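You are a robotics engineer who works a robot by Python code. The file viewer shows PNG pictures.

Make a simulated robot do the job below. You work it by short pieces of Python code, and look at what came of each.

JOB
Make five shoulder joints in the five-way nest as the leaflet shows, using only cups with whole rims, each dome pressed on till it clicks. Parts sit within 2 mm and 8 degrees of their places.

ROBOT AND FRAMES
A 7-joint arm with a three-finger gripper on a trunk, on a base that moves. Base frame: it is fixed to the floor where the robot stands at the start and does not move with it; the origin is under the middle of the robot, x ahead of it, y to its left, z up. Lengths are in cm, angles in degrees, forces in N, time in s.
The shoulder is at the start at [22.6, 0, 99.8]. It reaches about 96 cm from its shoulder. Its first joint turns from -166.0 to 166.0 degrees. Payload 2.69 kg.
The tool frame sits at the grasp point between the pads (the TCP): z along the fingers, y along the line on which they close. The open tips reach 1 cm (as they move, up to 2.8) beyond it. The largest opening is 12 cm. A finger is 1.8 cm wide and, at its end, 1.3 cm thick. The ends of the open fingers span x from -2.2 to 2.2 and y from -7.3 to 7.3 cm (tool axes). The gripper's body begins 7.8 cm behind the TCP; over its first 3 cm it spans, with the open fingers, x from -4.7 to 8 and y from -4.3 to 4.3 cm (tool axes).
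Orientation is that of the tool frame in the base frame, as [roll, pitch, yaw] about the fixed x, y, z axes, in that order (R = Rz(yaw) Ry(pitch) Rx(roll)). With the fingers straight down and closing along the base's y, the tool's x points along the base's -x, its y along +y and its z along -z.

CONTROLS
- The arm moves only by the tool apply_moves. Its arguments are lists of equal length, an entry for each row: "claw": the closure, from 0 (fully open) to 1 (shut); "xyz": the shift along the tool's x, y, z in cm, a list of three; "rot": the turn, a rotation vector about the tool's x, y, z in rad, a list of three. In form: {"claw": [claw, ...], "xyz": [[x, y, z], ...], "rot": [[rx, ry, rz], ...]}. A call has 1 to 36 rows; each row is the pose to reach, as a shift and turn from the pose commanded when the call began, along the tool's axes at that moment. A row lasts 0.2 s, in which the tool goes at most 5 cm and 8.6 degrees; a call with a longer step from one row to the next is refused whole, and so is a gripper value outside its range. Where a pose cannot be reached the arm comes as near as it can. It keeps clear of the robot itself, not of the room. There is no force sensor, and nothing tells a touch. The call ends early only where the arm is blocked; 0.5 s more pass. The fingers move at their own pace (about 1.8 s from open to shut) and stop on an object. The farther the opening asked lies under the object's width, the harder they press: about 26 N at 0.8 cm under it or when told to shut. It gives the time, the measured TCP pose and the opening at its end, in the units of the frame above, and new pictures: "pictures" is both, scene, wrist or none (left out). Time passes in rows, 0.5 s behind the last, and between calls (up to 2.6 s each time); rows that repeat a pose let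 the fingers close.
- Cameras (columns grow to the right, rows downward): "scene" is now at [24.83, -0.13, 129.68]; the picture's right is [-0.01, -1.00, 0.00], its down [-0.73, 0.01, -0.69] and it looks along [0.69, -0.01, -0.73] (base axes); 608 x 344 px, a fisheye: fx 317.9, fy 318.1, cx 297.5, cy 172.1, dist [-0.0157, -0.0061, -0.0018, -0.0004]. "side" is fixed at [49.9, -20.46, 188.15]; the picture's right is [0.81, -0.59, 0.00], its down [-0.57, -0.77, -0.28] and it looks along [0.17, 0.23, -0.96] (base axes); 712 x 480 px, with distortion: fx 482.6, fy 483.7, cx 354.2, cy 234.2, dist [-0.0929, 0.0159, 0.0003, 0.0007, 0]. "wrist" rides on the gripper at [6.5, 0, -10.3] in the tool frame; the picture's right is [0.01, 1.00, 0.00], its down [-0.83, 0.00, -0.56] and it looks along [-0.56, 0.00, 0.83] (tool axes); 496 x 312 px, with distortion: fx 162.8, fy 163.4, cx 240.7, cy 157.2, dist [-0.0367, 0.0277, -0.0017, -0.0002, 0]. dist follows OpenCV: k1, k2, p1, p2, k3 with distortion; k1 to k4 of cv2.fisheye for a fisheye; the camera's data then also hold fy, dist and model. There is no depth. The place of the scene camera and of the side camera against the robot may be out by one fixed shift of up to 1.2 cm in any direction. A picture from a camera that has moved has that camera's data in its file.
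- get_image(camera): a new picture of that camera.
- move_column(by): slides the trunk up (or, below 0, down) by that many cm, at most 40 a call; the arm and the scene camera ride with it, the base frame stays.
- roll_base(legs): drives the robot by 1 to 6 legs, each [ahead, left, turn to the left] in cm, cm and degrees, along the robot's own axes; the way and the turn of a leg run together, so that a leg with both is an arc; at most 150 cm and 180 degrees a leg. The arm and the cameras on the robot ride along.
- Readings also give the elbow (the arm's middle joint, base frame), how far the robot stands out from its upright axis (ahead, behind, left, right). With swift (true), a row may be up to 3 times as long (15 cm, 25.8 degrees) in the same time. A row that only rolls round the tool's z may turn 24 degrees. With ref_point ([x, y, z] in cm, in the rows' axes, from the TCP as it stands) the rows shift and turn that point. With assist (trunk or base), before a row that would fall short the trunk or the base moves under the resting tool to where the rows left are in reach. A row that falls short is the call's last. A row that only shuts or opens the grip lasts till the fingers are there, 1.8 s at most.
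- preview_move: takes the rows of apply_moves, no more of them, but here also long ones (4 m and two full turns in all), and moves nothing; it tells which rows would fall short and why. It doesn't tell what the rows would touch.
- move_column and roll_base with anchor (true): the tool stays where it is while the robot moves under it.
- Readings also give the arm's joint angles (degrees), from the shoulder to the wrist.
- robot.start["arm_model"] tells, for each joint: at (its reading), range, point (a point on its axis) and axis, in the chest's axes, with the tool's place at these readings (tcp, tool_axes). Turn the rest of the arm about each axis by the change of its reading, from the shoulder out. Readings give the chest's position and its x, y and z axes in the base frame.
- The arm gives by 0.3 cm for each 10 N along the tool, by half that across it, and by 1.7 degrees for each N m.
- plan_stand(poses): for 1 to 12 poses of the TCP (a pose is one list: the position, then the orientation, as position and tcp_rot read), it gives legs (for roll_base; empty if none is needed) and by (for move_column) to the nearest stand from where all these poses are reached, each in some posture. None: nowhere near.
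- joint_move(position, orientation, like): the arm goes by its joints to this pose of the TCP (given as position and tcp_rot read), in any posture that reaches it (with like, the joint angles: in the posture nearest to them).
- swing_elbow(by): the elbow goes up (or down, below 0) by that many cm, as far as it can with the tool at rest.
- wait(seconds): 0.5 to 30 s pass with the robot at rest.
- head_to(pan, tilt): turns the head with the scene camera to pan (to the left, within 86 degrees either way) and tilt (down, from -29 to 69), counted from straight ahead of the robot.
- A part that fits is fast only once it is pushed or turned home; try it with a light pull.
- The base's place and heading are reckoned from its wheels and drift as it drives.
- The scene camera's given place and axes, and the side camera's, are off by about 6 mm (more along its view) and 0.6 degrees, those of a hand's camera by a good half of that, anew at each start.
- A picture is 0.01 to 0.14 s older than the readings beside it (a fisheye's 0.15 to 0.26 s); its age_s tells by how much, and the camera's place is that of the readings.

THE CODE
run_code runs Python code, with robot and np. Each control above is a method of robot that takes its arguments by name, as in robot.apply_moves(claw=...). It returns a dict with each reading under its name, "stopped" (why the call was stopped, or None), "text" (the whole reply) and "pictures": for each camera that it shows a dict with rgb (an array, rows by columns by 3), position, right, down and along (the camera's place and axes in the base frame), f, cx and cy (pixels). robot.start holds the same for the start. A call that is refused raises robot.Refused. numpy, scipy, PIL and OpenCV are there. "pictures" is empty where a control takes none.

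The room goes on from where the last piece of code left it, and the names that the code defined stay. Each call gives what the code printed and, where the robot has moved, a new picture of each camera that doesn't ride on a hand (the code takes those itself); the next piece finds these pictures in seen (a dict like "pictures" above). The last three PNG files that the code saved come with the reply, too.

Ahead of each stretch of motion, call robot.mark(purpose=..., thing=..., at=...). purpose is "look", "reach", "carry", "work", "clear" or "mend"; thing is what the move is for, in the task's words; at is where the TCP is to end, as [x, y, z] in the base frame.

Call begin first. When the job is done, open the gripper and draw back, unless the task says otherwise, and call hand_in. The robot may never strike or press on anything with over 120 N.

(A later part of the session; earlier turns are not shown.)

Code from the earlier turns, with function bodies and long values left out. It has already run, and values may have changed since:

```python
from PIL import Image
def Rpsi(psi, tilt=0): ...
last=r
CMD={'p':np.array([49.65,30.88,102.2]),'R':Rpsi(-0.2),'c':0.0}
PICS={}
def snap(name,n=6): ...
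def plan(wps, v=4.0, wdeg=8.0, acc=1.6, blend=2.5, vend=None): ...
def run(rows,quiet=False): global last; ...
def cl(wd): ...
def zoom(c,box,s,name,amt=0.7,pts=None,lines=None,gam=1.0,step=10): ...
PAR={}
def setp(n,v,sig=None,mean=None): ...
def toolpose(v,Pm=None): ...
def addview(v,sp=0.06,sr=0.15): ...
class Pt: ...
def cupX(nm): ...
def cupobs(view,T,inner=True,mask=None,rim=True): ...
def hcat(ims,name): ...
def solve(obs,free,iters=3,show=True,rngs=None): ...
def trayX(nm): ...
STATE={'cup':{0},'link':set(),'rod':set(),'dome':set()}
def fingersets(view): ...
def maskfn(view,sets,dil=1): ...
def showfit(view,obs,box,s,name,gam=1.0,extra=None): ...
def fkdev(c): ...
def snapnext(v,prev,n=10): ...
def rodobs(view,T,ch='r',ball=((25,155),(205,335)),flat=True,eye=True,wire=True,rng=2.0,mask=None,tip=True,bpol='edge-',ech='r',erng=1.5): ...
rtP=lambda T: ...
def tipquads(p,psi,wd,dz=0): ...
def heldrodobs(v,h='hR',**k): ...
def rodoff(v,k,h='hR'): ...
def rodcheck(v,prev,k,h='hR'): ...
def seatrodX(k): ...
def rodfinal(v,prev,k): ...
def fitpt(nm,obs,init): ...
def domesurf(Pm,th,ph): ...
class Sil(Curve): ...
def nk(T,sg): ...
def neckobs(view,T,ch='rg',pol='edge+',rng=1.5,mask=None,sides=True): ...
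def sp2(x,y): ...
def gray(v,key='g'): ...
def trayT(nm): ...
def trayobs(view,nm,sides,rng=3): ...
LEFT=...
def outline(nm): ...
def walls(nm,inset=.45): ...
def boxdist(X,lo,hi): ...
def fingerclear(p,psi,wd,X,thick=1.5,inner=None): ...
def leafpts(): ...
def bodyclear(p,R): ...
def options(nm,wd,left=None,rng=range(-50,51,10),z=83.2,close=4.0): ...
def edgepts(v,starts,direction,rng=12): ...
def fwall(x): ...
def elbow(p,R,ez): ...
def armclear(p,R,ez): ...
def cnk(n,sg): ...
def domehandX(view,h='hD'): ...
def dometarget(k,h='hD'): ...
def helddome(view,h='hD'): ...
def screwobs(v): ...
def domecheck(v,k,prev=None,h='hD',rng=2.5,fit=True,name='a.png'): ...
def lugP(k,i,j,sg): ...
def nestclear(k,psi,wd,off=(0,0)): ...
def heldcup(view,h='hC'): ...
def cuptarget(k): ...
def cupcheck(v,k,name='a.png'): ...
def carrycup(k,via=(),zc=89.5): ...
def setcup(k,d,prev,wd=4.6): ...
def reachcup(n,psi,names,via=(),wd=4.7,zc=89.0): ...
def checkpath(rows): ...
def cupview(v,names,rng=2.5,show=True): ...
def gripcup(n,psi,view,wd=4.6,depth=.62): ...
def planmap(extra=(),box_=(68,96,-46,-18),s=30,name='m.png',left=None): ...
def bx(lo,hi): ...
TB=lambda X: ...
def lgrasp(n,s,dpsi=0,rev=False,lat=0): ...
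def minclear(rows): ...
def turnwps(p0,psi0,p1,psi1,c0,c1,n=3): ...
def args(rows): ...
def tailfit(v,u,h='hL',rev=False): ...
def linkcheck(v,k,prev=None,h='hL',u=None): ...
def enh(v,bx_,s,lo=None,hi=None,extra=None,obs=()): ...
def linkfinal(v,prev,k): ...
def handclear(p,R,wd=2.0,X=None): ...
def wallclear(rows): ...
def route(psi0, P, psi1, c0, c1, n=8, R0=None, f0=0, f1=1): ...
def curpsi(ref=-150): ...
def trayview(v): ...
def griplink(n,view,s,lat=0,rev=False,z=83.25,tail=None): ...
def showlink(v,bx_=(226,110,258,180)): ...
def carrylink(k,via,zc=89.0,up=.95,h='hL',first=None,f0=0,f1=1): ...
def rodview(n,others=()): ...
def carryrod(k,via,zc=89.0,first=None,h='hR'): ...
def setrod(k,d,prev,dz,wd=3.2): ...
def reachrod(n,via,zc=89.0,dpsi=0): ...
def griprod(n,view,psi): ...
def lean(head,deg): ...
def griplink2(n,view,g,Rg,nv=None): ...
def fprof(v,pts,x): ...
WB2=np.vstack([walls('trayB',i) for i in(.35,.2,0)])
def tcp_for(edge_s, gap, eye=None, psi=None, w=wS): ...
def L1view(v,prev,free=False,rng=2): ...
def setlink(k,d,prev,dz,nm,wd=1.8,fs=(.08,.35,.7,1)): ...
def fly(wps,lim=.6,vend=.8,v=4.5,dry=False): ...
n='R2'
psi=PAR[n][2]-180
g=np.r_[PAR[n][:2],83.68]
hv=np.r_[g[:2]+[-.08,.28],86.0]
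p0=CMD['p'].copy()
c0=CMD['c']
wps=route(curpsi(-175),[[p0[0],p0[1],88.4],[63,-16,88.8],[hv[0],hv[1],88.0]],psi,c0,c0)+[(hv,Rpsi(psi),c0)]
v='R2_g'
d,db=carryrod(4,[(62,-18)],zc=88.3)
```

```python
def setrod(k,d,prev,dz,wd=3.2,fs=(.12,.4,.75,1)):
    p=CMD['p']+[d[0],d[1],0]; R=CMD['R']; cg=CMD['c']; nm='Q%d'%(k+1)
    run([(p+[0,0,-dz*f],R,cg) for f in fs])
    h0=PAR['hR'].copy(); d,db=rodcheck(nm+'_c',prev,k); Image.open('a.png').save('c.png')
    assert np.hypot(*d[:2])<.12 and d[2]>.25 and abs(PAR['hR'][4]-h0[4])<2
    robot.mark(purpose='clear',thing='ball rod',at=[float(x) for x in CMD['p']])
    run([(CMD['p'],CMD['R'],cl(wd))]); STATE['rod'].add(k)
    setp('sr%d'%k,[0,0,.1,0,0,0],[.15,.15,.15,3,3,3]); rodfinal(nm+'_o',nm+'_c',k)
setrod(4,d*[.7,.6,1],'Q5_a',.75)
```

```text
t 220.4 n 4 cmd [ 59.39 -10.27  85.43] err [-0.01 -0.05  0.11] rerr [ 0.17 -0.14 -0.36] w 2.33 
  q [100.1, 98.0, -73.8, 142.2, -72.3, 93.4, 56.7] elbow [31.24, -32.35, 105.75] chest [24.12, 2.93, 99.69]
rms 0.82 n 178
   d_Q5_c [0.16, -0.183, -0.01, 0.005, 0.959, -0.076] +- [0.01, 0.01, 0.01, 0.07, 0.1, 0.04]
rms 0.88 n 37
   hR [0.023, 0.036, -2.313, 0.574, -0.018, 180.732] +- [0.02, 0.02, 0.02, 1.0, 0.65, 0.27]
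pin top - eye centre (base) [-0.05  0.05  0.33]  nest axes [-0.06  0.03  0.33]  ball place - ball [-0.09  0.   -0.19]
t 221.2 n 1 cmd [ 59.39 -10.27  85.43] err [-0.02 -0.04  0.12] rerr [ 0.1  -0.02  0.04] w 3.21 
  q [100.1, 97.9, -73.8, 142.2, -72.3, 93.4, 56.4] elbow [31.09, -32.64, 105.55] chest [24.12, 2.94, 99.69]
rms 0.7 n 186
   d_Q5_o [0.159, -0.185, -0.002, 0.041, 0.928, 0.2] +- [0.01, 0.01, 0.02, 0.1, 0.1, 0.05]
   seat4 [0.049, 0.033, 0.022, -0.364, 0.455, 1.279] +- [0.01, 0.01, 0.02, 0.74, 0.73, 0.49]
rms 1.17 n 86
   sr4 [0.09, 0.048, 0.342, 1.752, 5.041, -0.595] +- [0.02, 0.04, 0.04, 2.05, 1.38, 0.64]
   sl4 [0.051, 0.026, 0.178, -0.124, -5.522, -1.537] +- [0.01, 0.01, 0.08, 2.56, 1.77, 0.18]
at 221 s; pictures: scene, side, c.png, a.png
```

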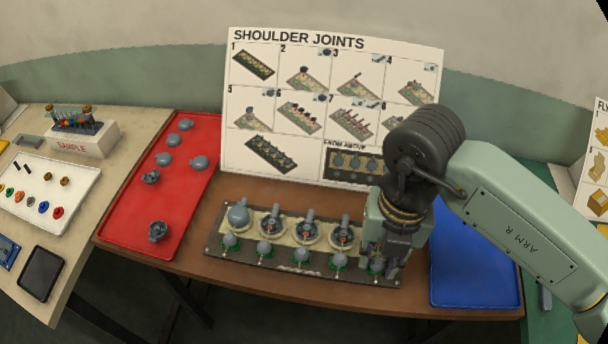

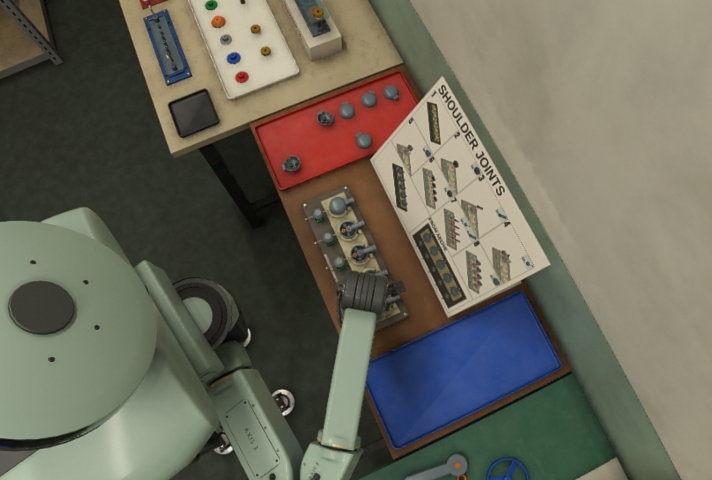

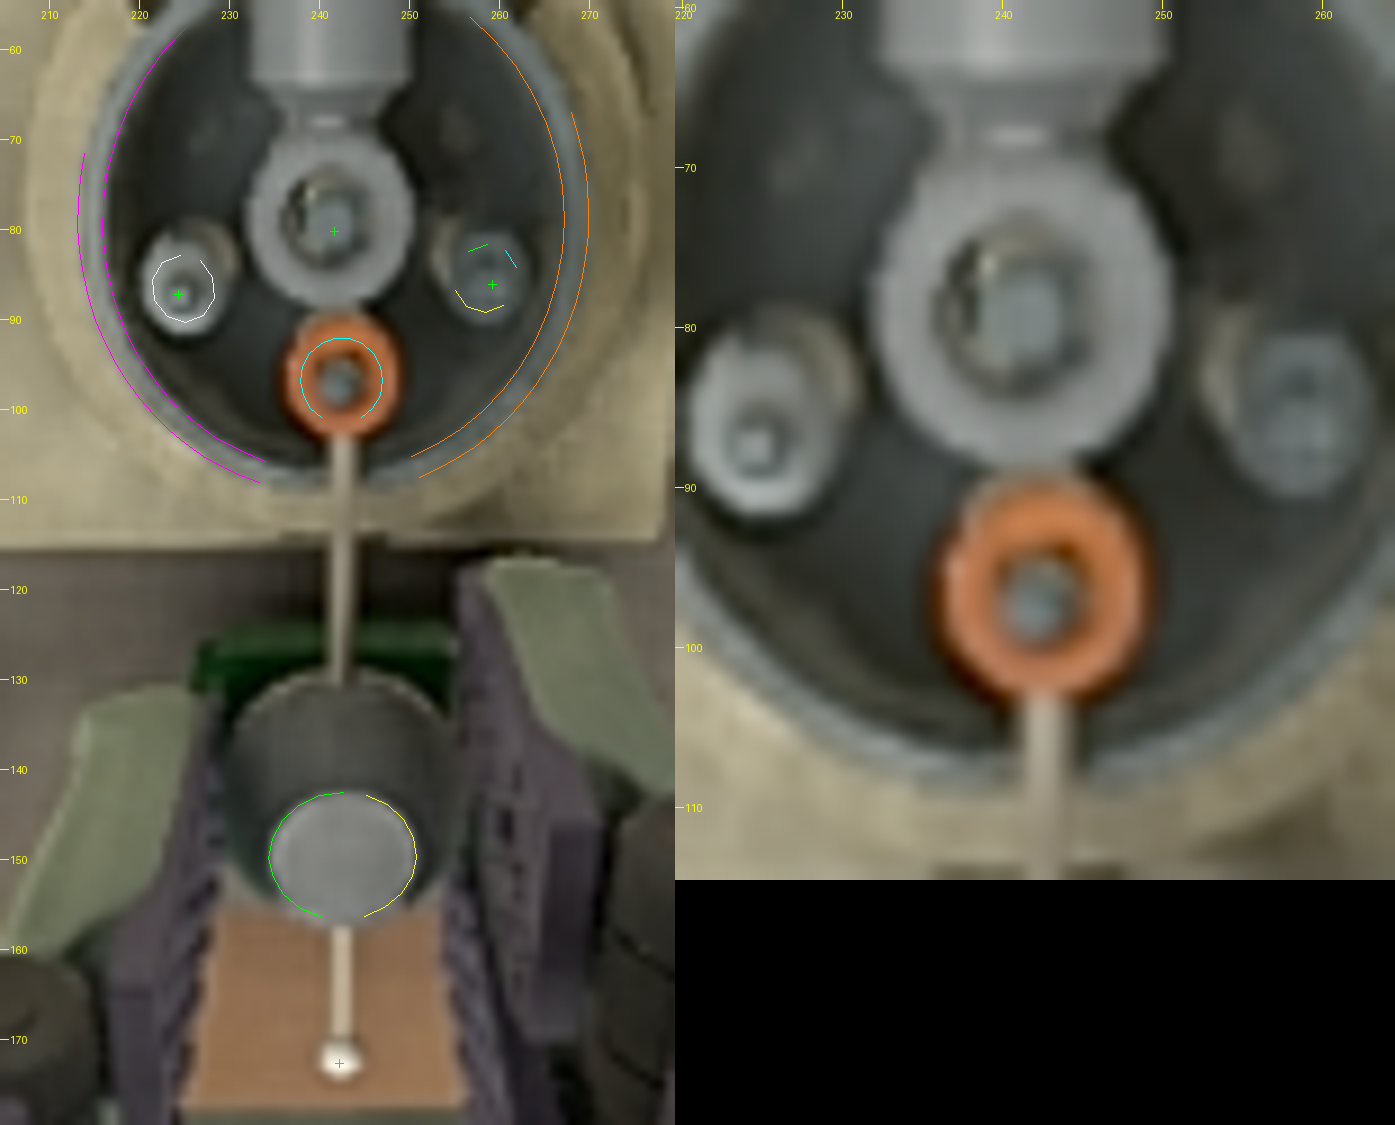

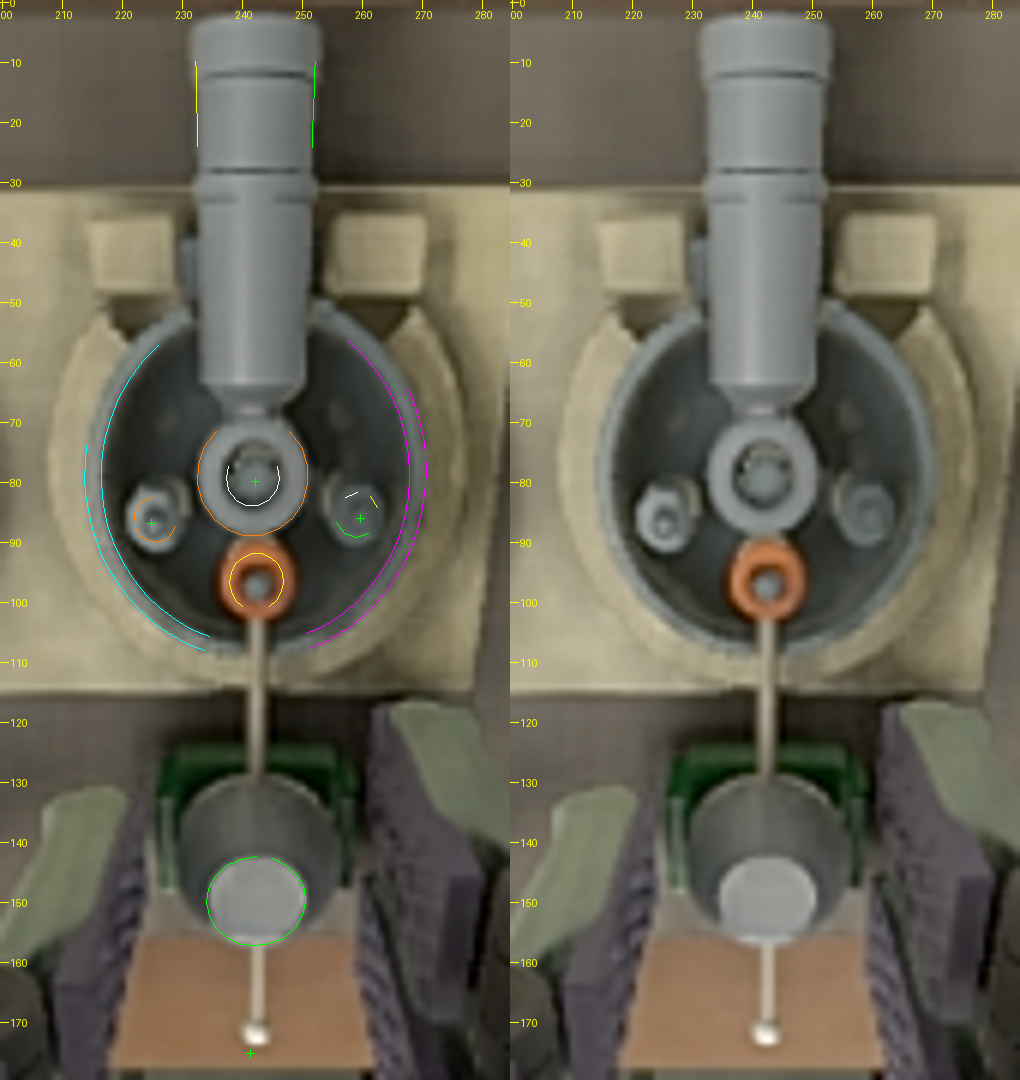

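```python
v='Q5_o'; setp('sr4',[0.05,0,.15,0,0,0],[.15,.15,.15,3,3,3])
OR=rodobs(v,seatrodX(4),ball=None,ech='rg',wire=False,tip=False)+[Pt(v,rtP(seatrodX(4)),[242.2,172.2])]; solve(OR,['sr4'])
for n in ['Dc_h','Dc_d','Dc_g']+['M1_'+x for x in 'abcdefgh']:
    c=PICS[n]; print(n,c['cmd_p'],c['meas_p']-c['cmd_p'],c['width'],np.round(PAR.get('d_'+n,0),2),round(np.degrees(np.arctan2(-c['cmd_R'][1,0],-c['cmd_R'][0,0])),1))
```

```text
rms 1.05 n 38
   sr4 [0.114, 0.022, 0.235, 0.466, 1.345, -0.097] +- [0.02, 0.02, 0.04, 1.28, 0.9, 0.34]
(s, view, T, kind='edge+', ch='rg', skip=28, zmin=-1, **k)
Dc_h [93.14 23.22 85.6 ] [-0.01  0.04  0.04] 4.84 [ 0.17  0.06 -0.03 -0.33  0.16 -0.02] 170.0
Dc_d [92.87 23.13 83.3 ] [-0.07 -0.05 -0.12] 4.84 [ 0.11  0.04 -0.07 -0.48 -0.1   0.01] 170.0
Dc_g [92.87 23.13 83.3 ] [-0.07 -0.04 -0.12] 3.85 [ 0.08  0.14 -0.07 -0.47 -0.1   0.11] 170.0
M1_a [69.47 12.92 86.82] [-0.05  0.09 -0.03] 3.85 [-0.08 -0.01 -0.01 -0.15  0.2   0.24] 144.7
M1_b [69.58 12.89 86.27] [-0.09  0.02  0.09] 3.85 [ 0.03 -0.07 -0.04 -0.1   0.21  0.24] 144.7
M1_c [69.49 12.92 86.02] [ 0.01 -0.    0.11] 3.85 [-0.   -0.02 -0.01 -0.09  0.12  0.25] 144.7
M1_d [69.49 12.9  85.52] [-0.11  0.12  0.38] 3.85 [-0.05 -0.01  0.28 -0.05 -0.05  0.22] 144.7
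M1_e [69.57 12.87 85.02] [-0.02 -0.11  0.6 ] 3.85 [-0.05  0.02  0.58  0.07  0.1   0.26] 144.7
M1_f [69.5  12.89 85.93] [0.   0.1  0.07] 3.85 [ 0.02  0.02 -0.04  0.14  0.43  0.25] 144.7
M1_g [69.5  12.89 86.38] [-0.09  0.08 -0.06] 3.85 [-0.01  0.02 -0.09  0.1   0.24  0.23] 144.7
M1_h [69.5  12.85 85.82] [ 0.07  0.11 -0.02] 4.78 [ 0.06 -0.   -0.05  0.09  0.26  0.26] 144.7
at 221 s; pictures: none, as the robot has not moved
```

```python
print(LEFT)
for n in 'abde': options('dome'+n,4.7)
for k in(1,2,3,4): print(k,[(a,tuple(float(x) for x in nestclear(k,-12.1+a,4.6).values())) for a in(-40,-30,-20,-10,0,10,20,30,40,140,150,160,170,180,190,200,210,220)])
planmap(box_=(76,106,16,42),s=30)
ims=[zoom(PICS[n],(195,100,290,195),5,None,gam=.8) for n in('Dc_h','Dc_g','M1_a','M1_c','M1_e','M1_h')]
W_=Image.new('RGB',(1425,950))
for i,im in enumerate(ims): W_.paste(im,(475*(i%3),475*(i//3)))
W_.save('a.png')
```

```text
{'cupF', 'domed', 'domee', 'cupA', 'domeb', 'domea'}
domea  47:[3.8 0.9 -0.5 0.5] 57:[4.4 1.5 -0.3 1.1] 67:[5.0 1.9 -0.0 1.5] 77:[5.4 1.4 0.4 0.9] 87:[5.9 0.8 0.8 1.2] 97:[6.2 0.3 1.2 0.1] 107:[5.6 -0.1 1.2 -0.5] 117:[5.0 -0.3 0.8 -1.1] 127:[4.4 -0.5 0.5 -1.1] 137:[3.9 -0.5 0.2 -1.1] 147:[3.6 -0.5 -0.1 -0.3]
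domea  -132:[5.1 -0.1 -0.1 0.5] -122:[5.7 0.3 0.2 1.1] -112:[6.3 0.8 0.5 1.5] -102:[5.8 1.4 0.8 0.9] -92:[5.3 1.8 1.2 1.2] -82:[4.9 1.5 1.2 1.8] -72:[4.3 1.0 0.8 2.2] -62:[3.7 0.5 0.4 2.3] -52:[3.3 0.2 -0.0 1.9] -42:[3.0 -0.0 -0.3 1.3] -32:[3.0 -0.1 -0.5 0.7]
domeb  14:[1.0 0.9 -0.5 9.1] 24:[0.5 1.0 -0.3 9.1] 34:[-0.1 1.1 -0.0 9.3] 44:[-0.3 1.4 0.4 9.1] 54:[-0.3 1.8 0.8 8.1] 64:[-0.0 2.3 1.2 7.0] 74:[0.1 2.9 1.2 6.3] 84:[0.0 3.4 0.8 6.2] 94:[-0.2 3.3 0.5 6.5] 104:[-0.3 2.8 0.2 6.4] 114:[-0.2 2.3 -0.1 6.2]
domeb  -165:[2.0 1.5 -0.1 9.1] -155:[1.5 1.7 0.2 9.1] -145:[0.8 2.1 0.5 9.3] -135:[0.4 2.5 0.8 9.1] -125:[0.1 3.0 1.2 9.0] -115:[0.0 3.6 1.2 9.2] -105:[0.1 3.2 0.8 9.7] -95:[0.0 2.6 0.4 10.4] -85:[0.0 2.1 -0.0 10.7] -75:[0.3 1.6 -0.3 10.5] -65:[0.2 1.2 -0.5 9.9]
domed  -14:[2.5 0.7 -0.5 10.2] -4:[2.7 0.5 -0.3 9.9] 5:[2.3 0.3 -0.0 9.7] 15:[1.6 0.2 0.4 9.2] 25:[1.1 0.3 0.8 8.8] 35:[0.8 0.4 1.2 7.5] 45:[0.3 0.7 1.2 6.5] 55:[0.2 1.1 0.8 5.9] 65:[0.2 1.6 0.5 5.8] 75:[0.3 2.2 0.2 6.1] 85:[0.2 2.7 -0.1 5.9]
domed  -194:[2.6 0.8 -0.1 10.2] -184:[2.1 0.7 0.2 9.9] -174:[1.6 0.7 0.5 9.7] -164:[1.1 0.8 0.8 9.2] -154:[0.5 1.0 1.2 8.8] -144:[0.0 1.4 1.2 8.7] -134:[-0.2 1.8 0.8 8.8] -124:[-0.1 2.3 0.4 9.2] -114:[0.2 2.9 -0.0 9.7] -104:[0.3 2.4 -0.3 10.3] -94:[0.2 1.9 -0.5 10.2]
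domee  -142:[0.3 0.9 -0.5 8.7] -132:[0.2 0.8 -0.3 9.1] -122:[0.2 0.9 -0.0 9.7] -112:[0.1 1.1 0.4 9.7] -102:[0.3 1.4 0.8 9.7] -92:[0.2 1.1 1.2 9.6] -82:[0.3 0.9 1.2 9.1] -72:[0.7 0.8 0.8 8.7] -62:[1.3 0.6 0.5 8.7] -52:[1.9 0.4 0.2 8.9] -42:[2.5 0.4 -0.1 9.3]
domee  -322:[-0.1 0.6 -0.1 6.5] -312:[-0.2 0.9 0.2 6.0] -302:[-0.0 1.3 0.5 6.1] -292:[0.1 1.3 0.8 6.3] -282:[-0.1 1.4 1.2 6.0] -272:[-0.1 1.3 1.2 6.1] -262:[-0.1 1.3 0.8 6.6] -252:[-0.2 1.5 0.4 7.7] -242:[0.0 1.6 -0.0 8.7] -232:[0.6 1.2 -0.3 8.9] -222:[1.2 1.0 -0.5 9.3]
1 [(-40, (-0.72, 1.29, -0.34)), (-30, (-0.84, 1.91, -0.15)), (-20, (-0.64, 2.45, -0.05)), (-10, (-0.31, 2.4, 0.23)), (0, (0.03, 1.95, 0.32)), (10, (0.41, 1.58, 0.23)), (20, (0.31, 1.15, -0.05)), (30, (-0.14, 0.61, -0.15)), (40, (-0.6, -0.01, 0.02)), (140, (-0.6, -0.01, 0.02)), (150, (-0.13, 0.61, -0.15)), (160, (0.31, 1.15, -0.05)), (170, (0.41, 1.58, 0.23)), (180, (0.03, 1.95, 0.32)), (190, (-0.31, 2.4, 0.23)), (200, (-0.64, 2.45, -0.05)), (210, (-0.84, 1.91, -0.15)), (220, (-0.72, 1.29, -0.34))]
2 [(-40, (-0.72, 1.29, -0.34)), (-30, (-0.84, 1.91, -0.15)), (-20, (-0.64, 2.45, -0.05)), (-10, (-0.31, 2.4, 0.23)), (0, (0.03, 1.95, 0.32)), (10, (0.41, 1.58, 0.23)), (20, (0.31, 1.15, -0.05)), (30, (-0.14, 0.61, -0.15)), (40, (-0.6, -0.01, 0.02)), (140, (-0.6, -0.01, 0.02)), (150, (-0.13, 0.61, -0.15)), (160, (0.31, 1.15, -0.05)), (170, (0.41, 1.58, 0.23)), (180, (0.03, 1.95, 0.32)), (190, (-0.31, 2.4, 0.23)), (200, (-0.64, 2.45, -0.05)), (210, (-0.84, 1.91, -0.15)), (220, (-0.72, 1.29, -0.34))]
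3 [(-40, (-0.72, 1.29, -0.34)), (-30, (-0.84, 1.91, -0.15)), (-20, (-0.64, 2.45, -0.05)), (-10, (-0.31, 2.4, 0.23)), (0, (0.03, 1.95, 0.32)), (10, (0.41, 1.58, 0.23)), (20, (0.31, 1.15, -0.05)), (30, (-0.14, 0.61, -0.15)), (40, (-0.6, -0.01, 0.02)), (140, (-0.6, -0.01, 0.02)), (150, (-0.13, 0.61, -0.15)), (160, (0.31, 1.15, -0.05)), (170, (0.41, 1.58, 0.23)), (180, (0.03, 1.95, 0.32)), (190, (-0.31, 2.4, 0.23)), (200, (-0.64, 2.45, -0.05)), (210, (-0.84, 1.91, -0.15)), (220, (-0.72, 1.29, -0.34))]
4 [(-40, (-0.72, 1.29, -0.34)), (-30, (-0.84, 1.91, -0.15)), (-20, (-0.64, 2.45, -0.05)), (-10, (-0.31, 2.4, 0.23)), (0, (0.03, 1.95, 0.35)), (10, (0.41, 1.58, 0.23)), (20, (0.31, 1.15, -0.05)), (30, (-0.14, 0.61, -0.15)), (40, (-0.6, -0.01, 0.02)), (140, (-0.6, -0.01, 0.07)), (150, (-0.13, 0.61, 0.57)), (160, (0.31, 1.15, 0.31)), (170, (0.41, 1.58, 0.23)), (180, (0.03, 1.95, 0.32)), (190, (-0.31, 2.4, 0.23)), (200, (-0.64, 2.45, 0.31)), (210, (-0.84, 1.91, 0.03)), (220, (-0.72, 1.29, -0.34))]
at 221 s; pictures: m.png, a.png
```

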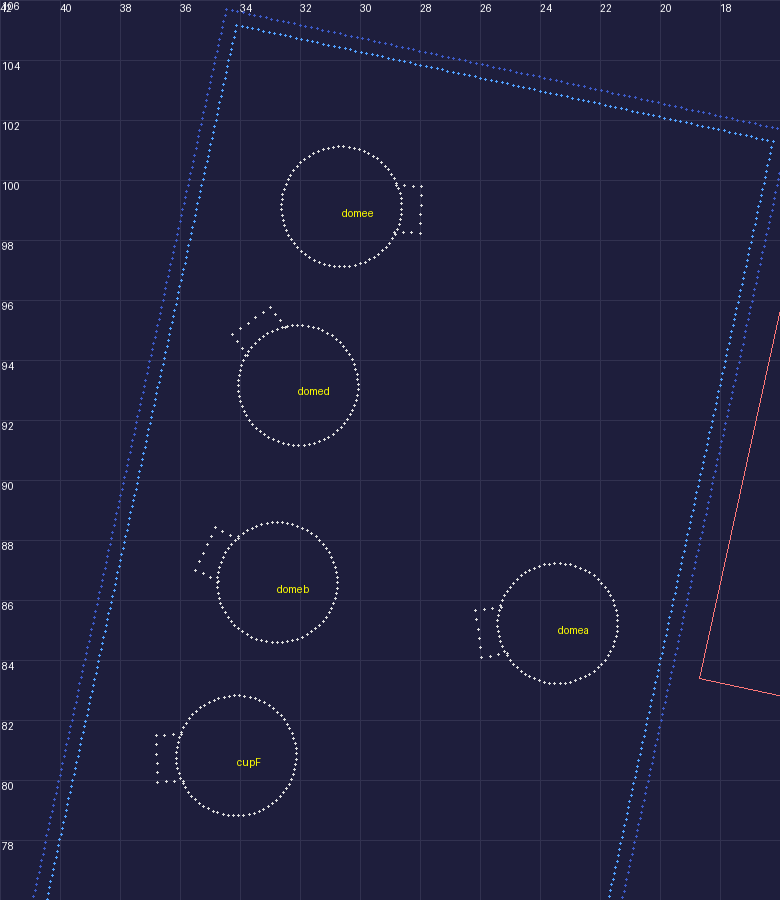

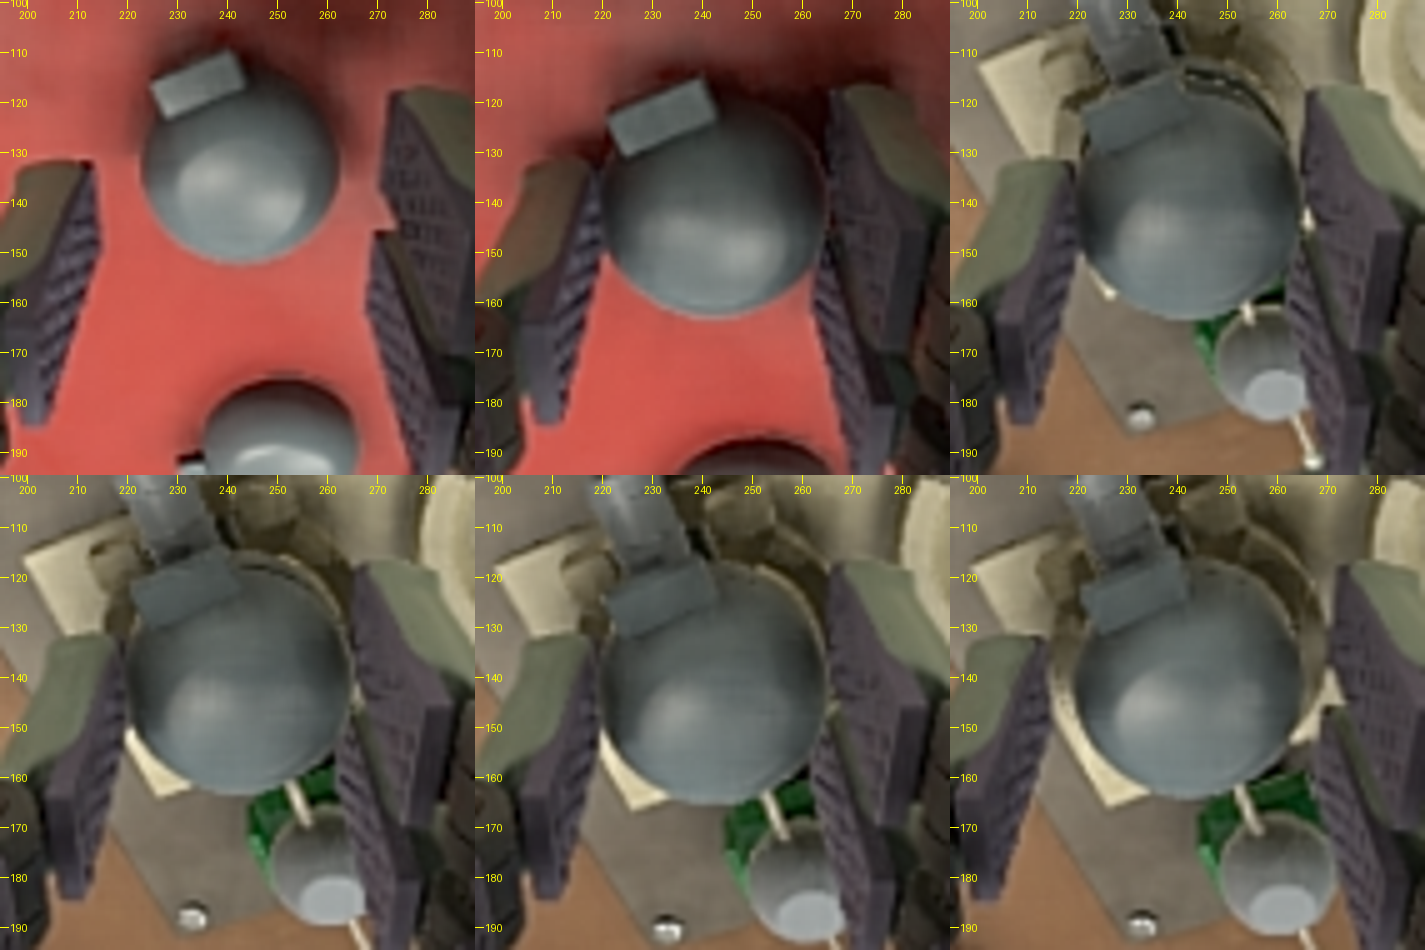

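```python
WR=np.vstack([walls('trayR',i) for i in(.35,.2,0)])
def domeopts(n,As,wd=4.7):
    X=np.vstack([outline(m_) for m_ in LEFT if m_!=n])
    for a in As:
        psi=PAR[n][2]-180+a; p=np.r_[PAR[n][:2],83.3]; print(a,round(psi),'nb %.2f wall %.2f'%(fingerclear(p,psi,wd,X,1.35),fingerclear(p,psi,wd,WR,1.35)),handclear(p,Rpsi(psi),wd),round(wallclear([(p,Rpsi(psi),0)]),1))
domeopts('domed',(-20,-15,-10,-5))
def reachdome(n,a,via,wd=4.7,zc=89.3,lim=1.0,off=(-.12,-.05),dry=False):
    psi=PAR[n][2]-180+a; g=np.r_[PAR[n][:2],83.32]; hv=np.r_[g[:2]+off,85.7]; p0=CMD['p'].copy(); c0=CMD['c']; c1=c0 if abs(c0-cl(wd))<.03 else cl(wd)
    wps=route(curpsi(-175),[[p0[0],p0[1],zc-.3]]+[[q[0],q[1],zc] for q in via]+[[hv[0],hv[1],88.0]],psi,c0,c1,n=2)+[(hv,Rpsi(psi),c1)]
    if dry: return fly(wps,dry=True)
    robot.mark(purpose='reach',thing='dome',at=[float(x) for x in g]); fly(wps,lim=lim); domeview(n,psi); return psi
def domeview(n,psi):
    v=n+'_h'; c=snap(v,12); base=np.mean([PAR['d_'+u]-fkdev(PICS[u]) for u in('Dc_h','Dc_d','G_h')],0); setp('d_'+v,base+fkdev(c),[.15,.15,.07,.25,.25,.25]); print(PAR['d_'+v])
    m=maskfn(v,fingersets(v)); O=[Sil(v,trayX(u),'edge-','g',rng=3,mask=m,zmin=.45,thr=6) for u in LEFT if u[:4]=='dome']
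    if np.hypot(*(PAR['cupF'][:2]-PAR[n][:2]))<14: O+=cupobs(v,cupX('cupF'),mask=m)[2:]
    solve(O,['d_'+v]); setp(n,PAR[n],[.04,.04,4]); N=neckobs(v,trayX(n),ch='g',pol='edge-',rng=2); solve(O+N,['d_'+v,n])
    showfit(v,O+N,(130,30,360,220),6,'a.png',gam=.8,extra=tipquads(np.r_[PAR[n][:2],83.32],psi,PICS[v]['width']))
rows=reachdome('domed',-15,[(70,18),(82,30.5)],dry=True)
```

```text
-20 -164 nb 1.14 wall 0.96 {'body': 9.7, 'back': 11.4, 'cam': 13.8, 'fing': 9.9, 'wrist': 11.5, 'drum': 11.4} 6.1
-15 -159 nb 0.86 wall 1.05 {'body': 9.6, 'back': 11.1, 'cam': 13.8, 'fing': 10.0, 'wrist': 11.5, 'drum': 11.4} 6.3
-10 -154 nb 0.55 wall 1.18 {'body': 9.6, 'back': 10.8, 'cam': 13.9, 'fing': 10.1, 'wrist': 11.5, 'drum': 11.4} 6.7
-5 -149 nb 0.27 wall 1.32 {'body': 9.6, 'back': 10.6, 'cam': 14.0, 'fing': 10.3, 'wrist': 11.5, 'drum': 11.4} 7.0
{'body': 9.6, 'back': 11.4, 'cam': 10.2, 'fing': 7.2, 'wrist': 11.7, 'drum': 11.9, 'arm': 9.2, 'bw': 6.5}
19 every row is in reach
at 221 s; pictures: scene, side
```

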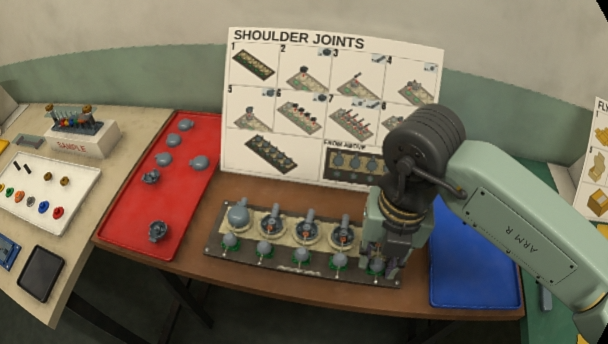

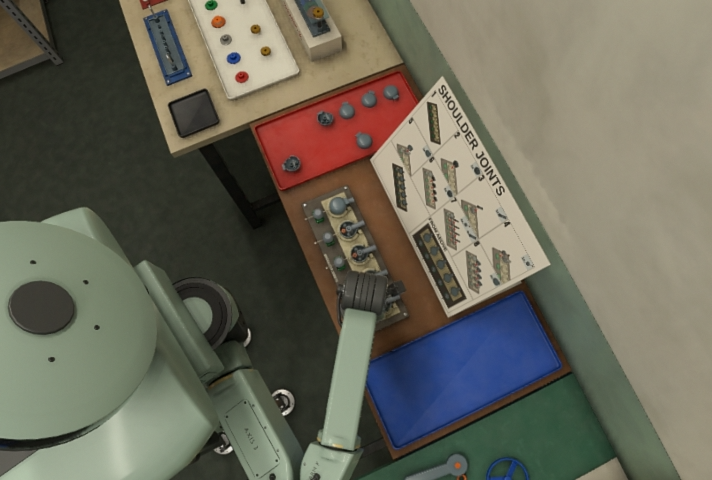

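```python
psi=reachdome('domed',-13,[(70,18),(82,30.5)])
```

```text
{'body': 9.6, 'back': 11.2, 'cam': 10.4, 'fing': 7.2, 'wrist': 11.7, 'drum': 11.9, 'arm': 9.2, 'bw': 6.6}
19 every row is in reach
t 225.5 n 19 cmd [93.03 32.01 85.7 ] err [-0.04  0.04  0.23] rerr [-0.09 -0.04  0.01] w 4.69 
  q [2.8, 100.9, -92.3, 58.1, -79.6, 93.8, 32.6] elbow [69.62, 4.25, 106.49] chest [24.11, 2.94, 99.64]
[ 0.04  0.11  0.05 -0.28  0.1   0.08]
rms 2.34 n 47
   d_domed_h [0.106, 0.002, 0.153, -0.336, 0.128, 0.381] +- [0.02, 0.02, 0.02, 0.2, 0.16, 0.1]
rms 2.05 n 63
   d_domed_h [0.073, 0.037, 0.188, -0.348, -0.102, 0.477] +- [0.02, 0.02, 0.03, 0.2, 0.16, 0.11]
   domed [93.108, 32.07, 34.444] +- [0.02, 0.02, 0.64]
at 226 s; pictures: scene, side, a.png
```

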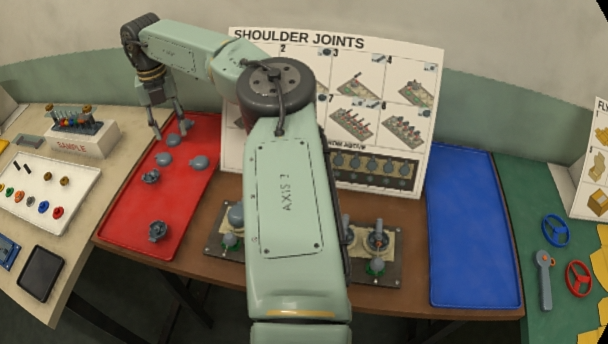

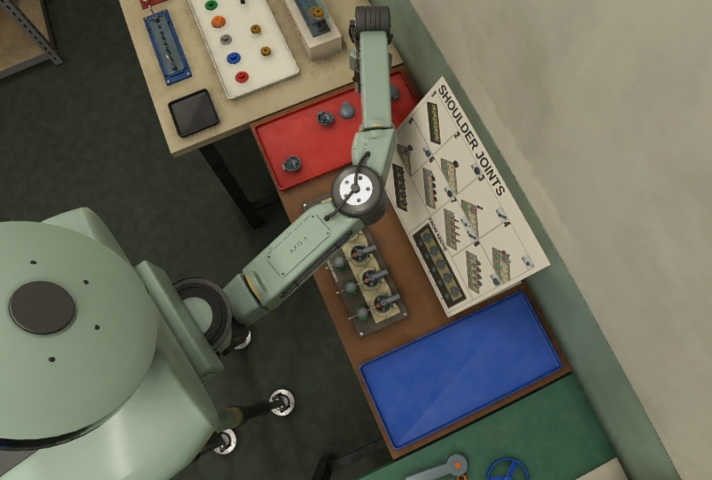

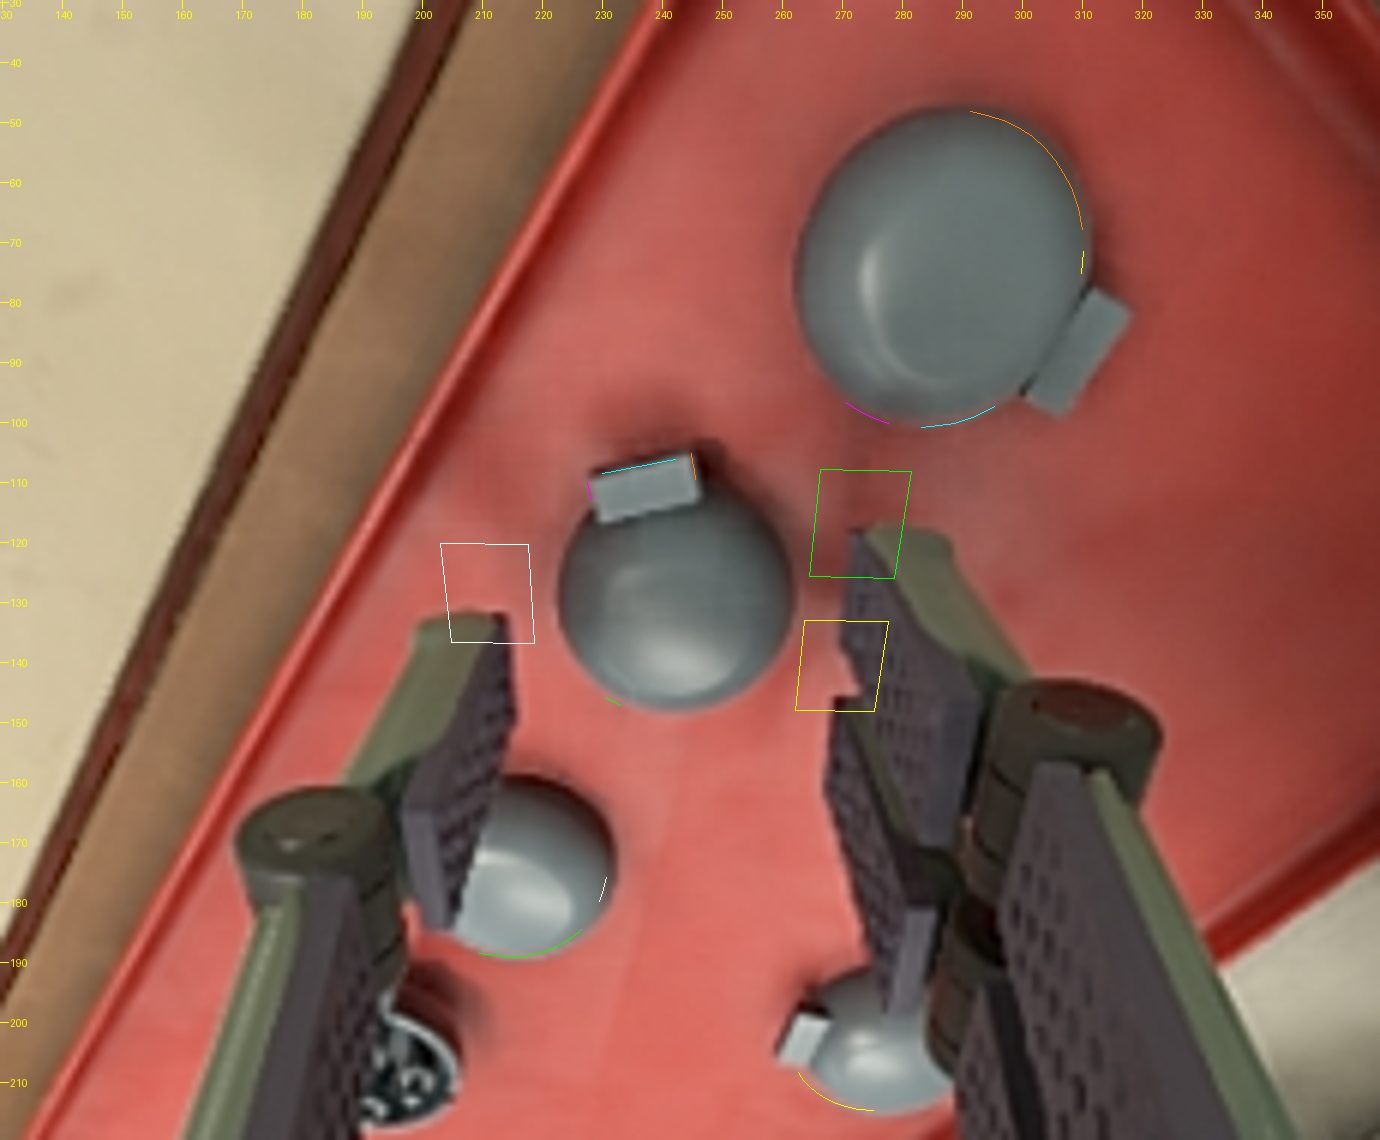

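```python
def domefit(n,psi):
    v=n+'_h'; m=maskfn(v,fingersets(v)); O=[Sil(v,trayX(u),'edge+','rg',rng=3,mask=m,zmin=-1,thr=6) for u in LEFT if u[:4]=='dome']
    O+=trayobs(v,'trayR','L',rng=2.5)
    solve(O,['d_'+v]); setp(n,PAR[n],[.04,.04,4]); N=neckobs(v,trayX(n),ch='g',pol='edge-',rng=2); solve(O+N,['d_'+v,n])
    showfit(v,O+N,(130,30,360,220),6,'a.png',gam=.8,extra=tipquads(np.r_[PAR[n][:2],83.32],psi,PICS[v]['width'])); print(toolpose(v)[0],fkdev(PICS[v]))
PAR['domed']=np.array([93.155,32.06,35.]); domefit('domed',psi)
```

```text
rms 1.07 n 136
   d_domed_h [0.011, 0.096, 0.172, 0.038, -0.115, -0.038] +- [0.01, 0.02, 0.01, 0.17, 0.12, 0.06]
rms 0.79 n 150
   d_domed_h [-0.014, 0.111, 0.207, 0.087, -0.305, -0.035] +- [0.01, 0.02, 0.01, 0.17, 0.12, 0.06]
   domed [93.095, 32.096, 36.417] +- [0.01, 0.01, 0.36]
[93.02 32.12 85.91] [-0.18  0.31  0.1  -0.03 -0.07  0.23]
at 226 s; pictures: a.png
```

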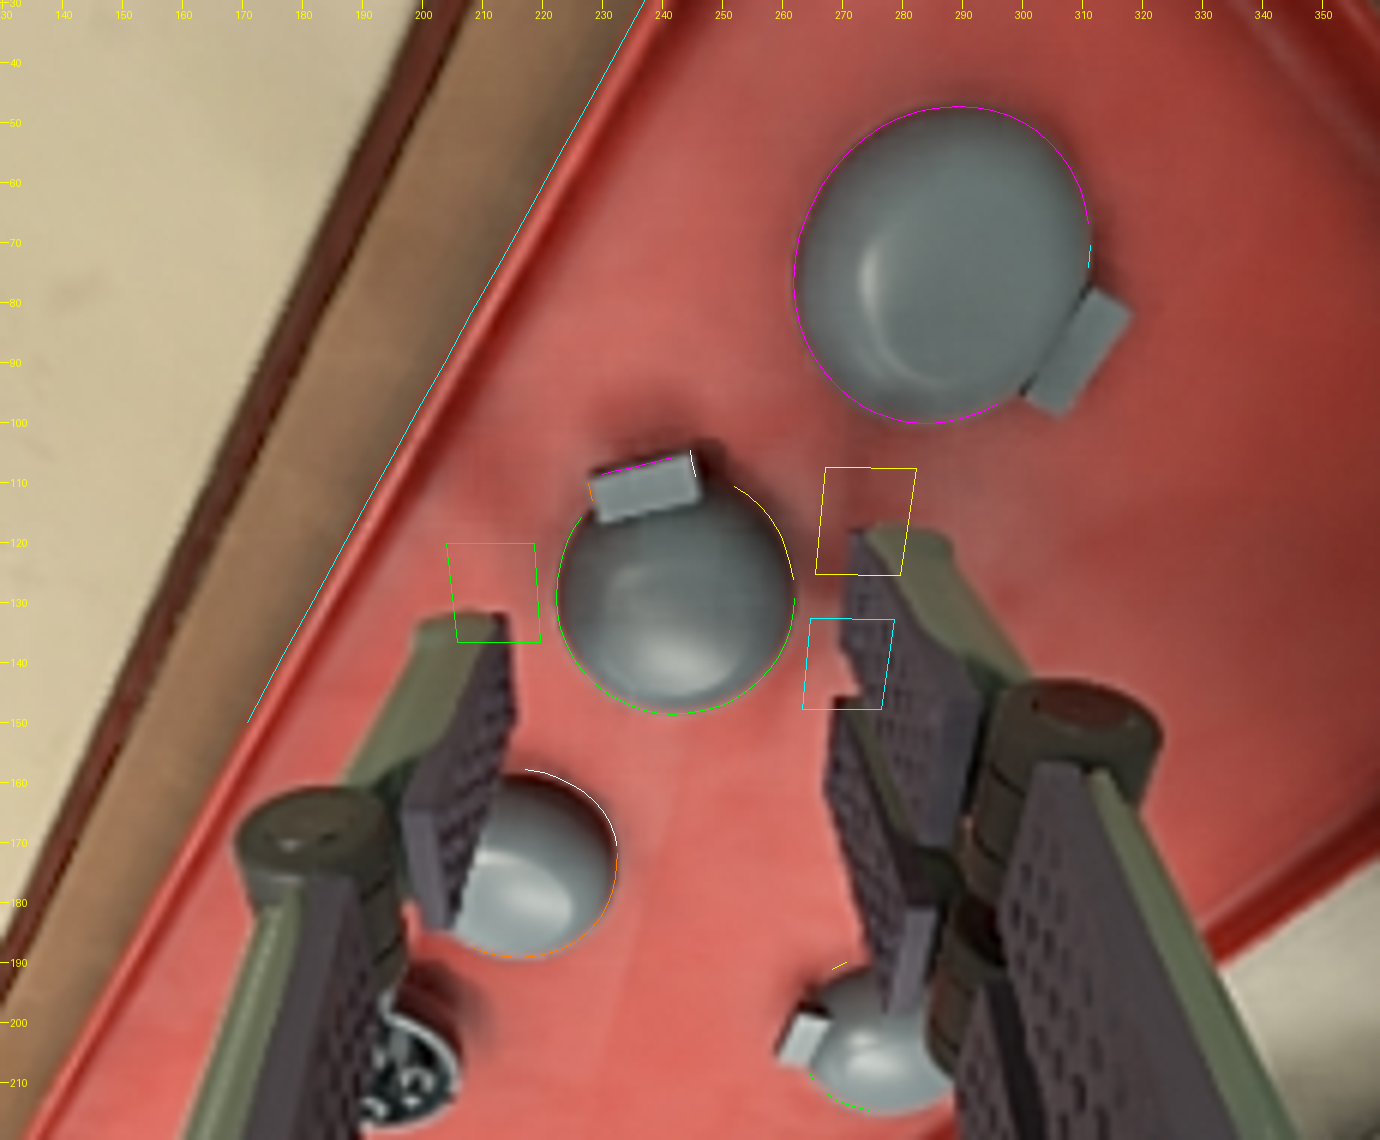

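```python
def gripdome(n,psi,dz=None,zg=83.3):
    v=n+'_h'; d=PAR['d_'+v].copy(); d[2]=d[2]-.7*fkdev(PICS[v])[2] if dz is None else dz
    pg=np.r_[PAR[n][:2],zg]-d[:3]; Rg=Rpsi(psi); c=CMD['c']
    run(plan([(pg+[0,0,1.1],Rg,c),(pg,Rg,c)],v=1.3,acc=0.5,blend=.3))
    w=n+'_d'; snapnext(w,v); setp('d_'+w,PAR['d_'+w],[.12]*3+[.15]*3); m=maskfn(w,fingersets(w))
    O=[Sil(w,trayX(u),'edge+','rg',rng=2.5,mask=m,zmin=-1,thr=6) for u in LEFT if u[:4]=='dome']+neckobs(w,trayX(n),ch='g',pol='edge-',rng=2)+trayobs(w,'trayR','LR',rng=2.5); solve(O,['d_'+w])
    p,R=toolpose(w); e=np.r_[PAR[n][:2],zg]-p; print('off',e); assert np.abs(e).max()<.3
    e[:2]=0; e[2]=e[2] if abs(e[2])>.07 else 0
    run([(CMD['p']+e,Rg,cl(3.2))]); u=n+'_g'; snapnext(u,w,16); LEFT.discard(n); m=maskfn(u,fingersets(u))
    O=[Sil(u,trayX(x),'edge+','rg',rng=2.5,mask=m,zmin=-1,thr=6) for x in LEFT if x[:4]=='dome']+trayobs(u,'trayR','LR',rng=2.5); solve(O,['d_'+u])
    p,R=toolpose(u); print('TCP',p); setp('hD',[0,.025,80.32-p[2],0,0,(PAR[n][2]-psi)%360],[.1,.03,.04,1,1,3])
    T=domehandX(u); O=[Sil(u,T,'edge+','rg',rng=2,mask=maskfn(u,fingersets(u),0),zmin=-1,thr=6)]+neckobs(u,T,ch='g',pol='edge-',rng=2); solve(O,['hD'])
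    hcat([showfit(u,O,(210,105,275,170),12,None,gam=.7),zoom(PICS[u],(210,105,275,170),12,None,gam=.7)],'a.png')
gripdome('domed',psi,dz=.09)
```

```text
t 226.8 n 5 cmd [93.11 31.98 83.21] err [ 0.11  0.11 -0.01] rerr [-0.05 -0.13  0.01] w 4.69 
  q [3.2, 99.0, -93.3, 59.0, -80.7, 91.8, 32.9] elbow [69.94, 4.44, 104.95] chest [24.12, 2.94, 99.64]
rms 1.04 n 148
   d_domed_d [0.091, 0.066, 0.09, 0.693, -0.283, -0.13] +- [0.01, 0.01, 0.01, 0.07, 0.07, 0.05]
off [-0.11  0.05  0.  ]
t 227.9 n 1 cmd [93.11 31.98 83.21] err [0.11 0.1  0.02] rerr [-0.05 -0.13  0.01] w 3.91 
  q [3.2, 99.0, -93.3, 59.1, -80.7, 91.7, 32.9] elbow [69.94, 4.16, 104.84] chest [24.12, 2.94, 99.64]
rms 0.89 n 97
   d_domed_g [0.088, 0.045, 0.126, 0.867, -0.255, -0.147] +- [0.01, 0.01, 0.01, 0.07, 0.08, 0.05]
TCP [93.2  32.03 83.34]
rms 1.01 n 36
   hD [0.121, 0.048, -3.068, 0.162, 0.245, 194.381] +- [0.02, 0.01, 0.03, 0.88, 0.47, 0.48]
at 228 s; pictures: scene, side, a.png
```

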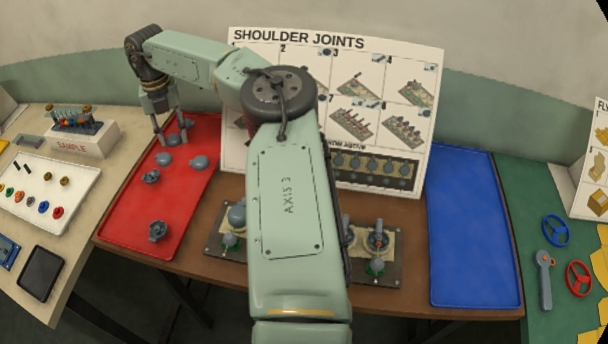

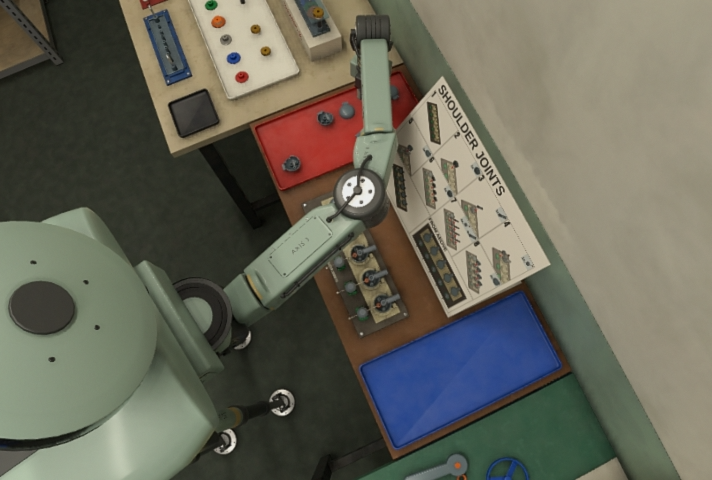

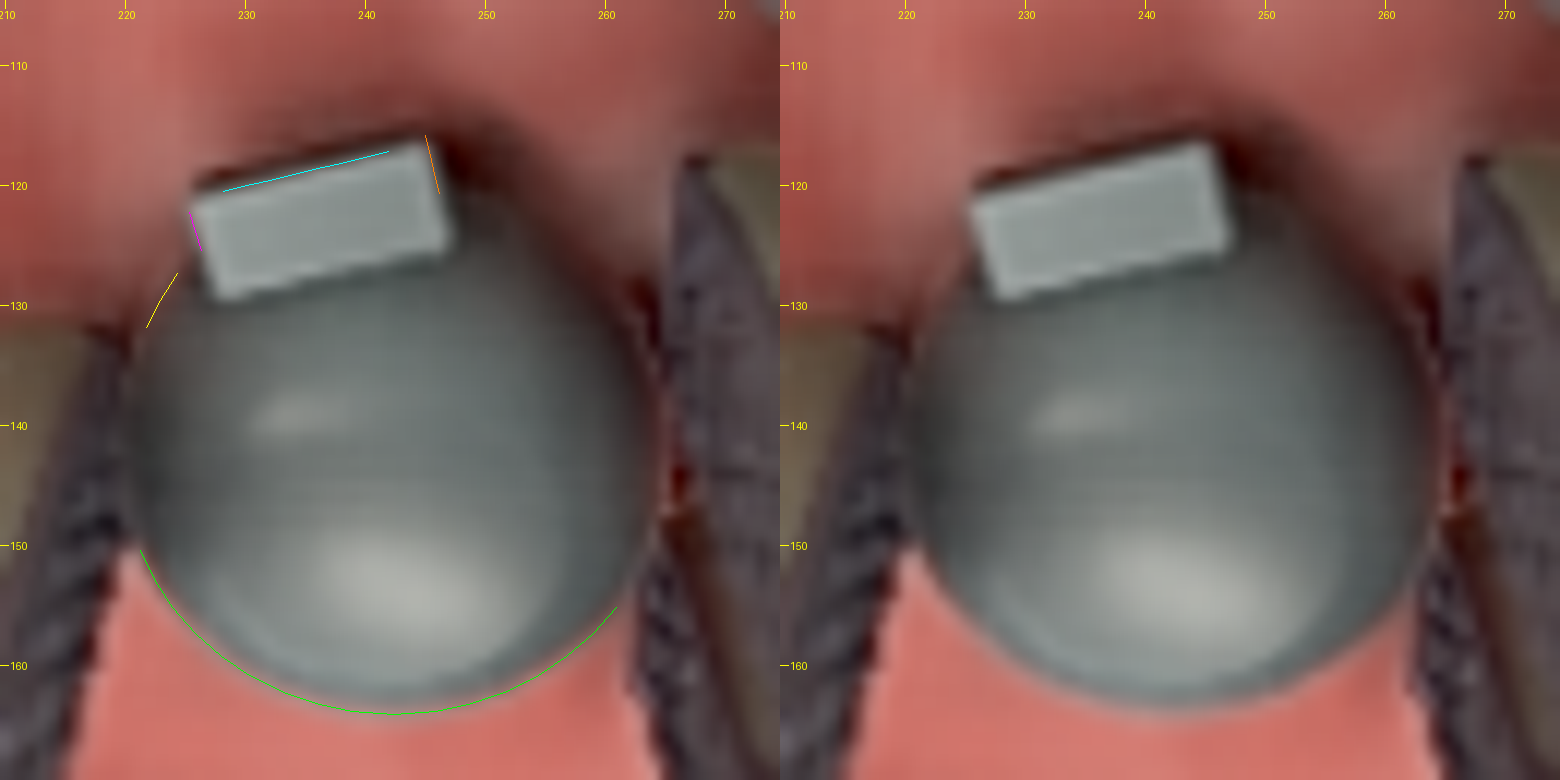

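```python
u='Dc_g'; setp('hD1',[0,.025,-2.89,0,0,202.7],[.1,.03,.04,1,1,3]); T=domehandX(u,'hD1')
solve([Sil(u,T,'edge+','rg',rng=2,mask=maskfn(u,fingersets(u),0),zmin=-1,thr=6)]+neckobs(u,T,ch='g',pol='edge-',rng=2),['hD1'])
def carrydome(k,via,zc=89.6,up=1.0,first=None):
    q,psi=dometarget(k); psi-=360*round((psi+190)/360); q[2]+=up; cg=CMD['c']; p=CMD['p'].copy(); print(q,psi)
    robot.mark(purpose='carry',thing='dome onto cup %d'%(k+1),at=[float(x) for x in q-[0,0,up]])
    P=[first if first is not None else [p[0],p[1],zc-1.3]]+[[a[0],a[1],zc] for a in via]+[[q[0],q[1],zc]]
    fly(route(curpsi(-175),P,psi,cg,cg,n=2)+[(q+[-.02,.08,.0],Rpsi(psi),cg)],vend=.7,lim=1)
    v='M%d_a'%(k+1); snap(v,14); addview(v,.2,.35); return domecheck(v,k)
```

```text
rms 1.02 n 33
   hD1 [-0.074, 0.036, -2.947, 0.281, -0.992, 203.634] +- [0.03, 0.01, 0.03, 0.86, 0.49, 0.51]
at 228 s; pictures: none, as the robot has not moved
```

```python
PAR['hD']=np.array([.135,.035,-3.03,0,0,193.9])
d,dyaw,ON=carrydome(1,[(82,30.5),(72.5,20)])
```

```text
[68.29  6.77 86.96] -206.47330007620758
{'body': 9.5, 'back': 11.0, 'cam': 9.5, 'fing': 7.5, 'wrist': 11.5, 'drum': 11.4, 'arm': 8.6, 'bw': 6.5}
16 every row is in reach
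t 231.5 n 16 cmd [68.27  6.85 86.96] err [0.01 0.04 0.04] rerr [0.18 0.13 0.27] w 3.91 
  q [62.4, 106.1, -77.7, 131.4, -69.8, 88.1, 96.5] elbow [52.86, -26.4, 110.45] chest [24.11, 2.94, 99.66]
rms 0.41 n 79
   d_M2_a [0.001, -0.09, -0.002, 0.314, 0.224, 0.273] +- [0.02, 0.02, 0.01, 0.15, 0.2, 0.06]
cup - dome (base) [ 0.03 -0.01 -1.  ] dyaw -0.27
at 231 s; pictures: scene, side, a.png
```

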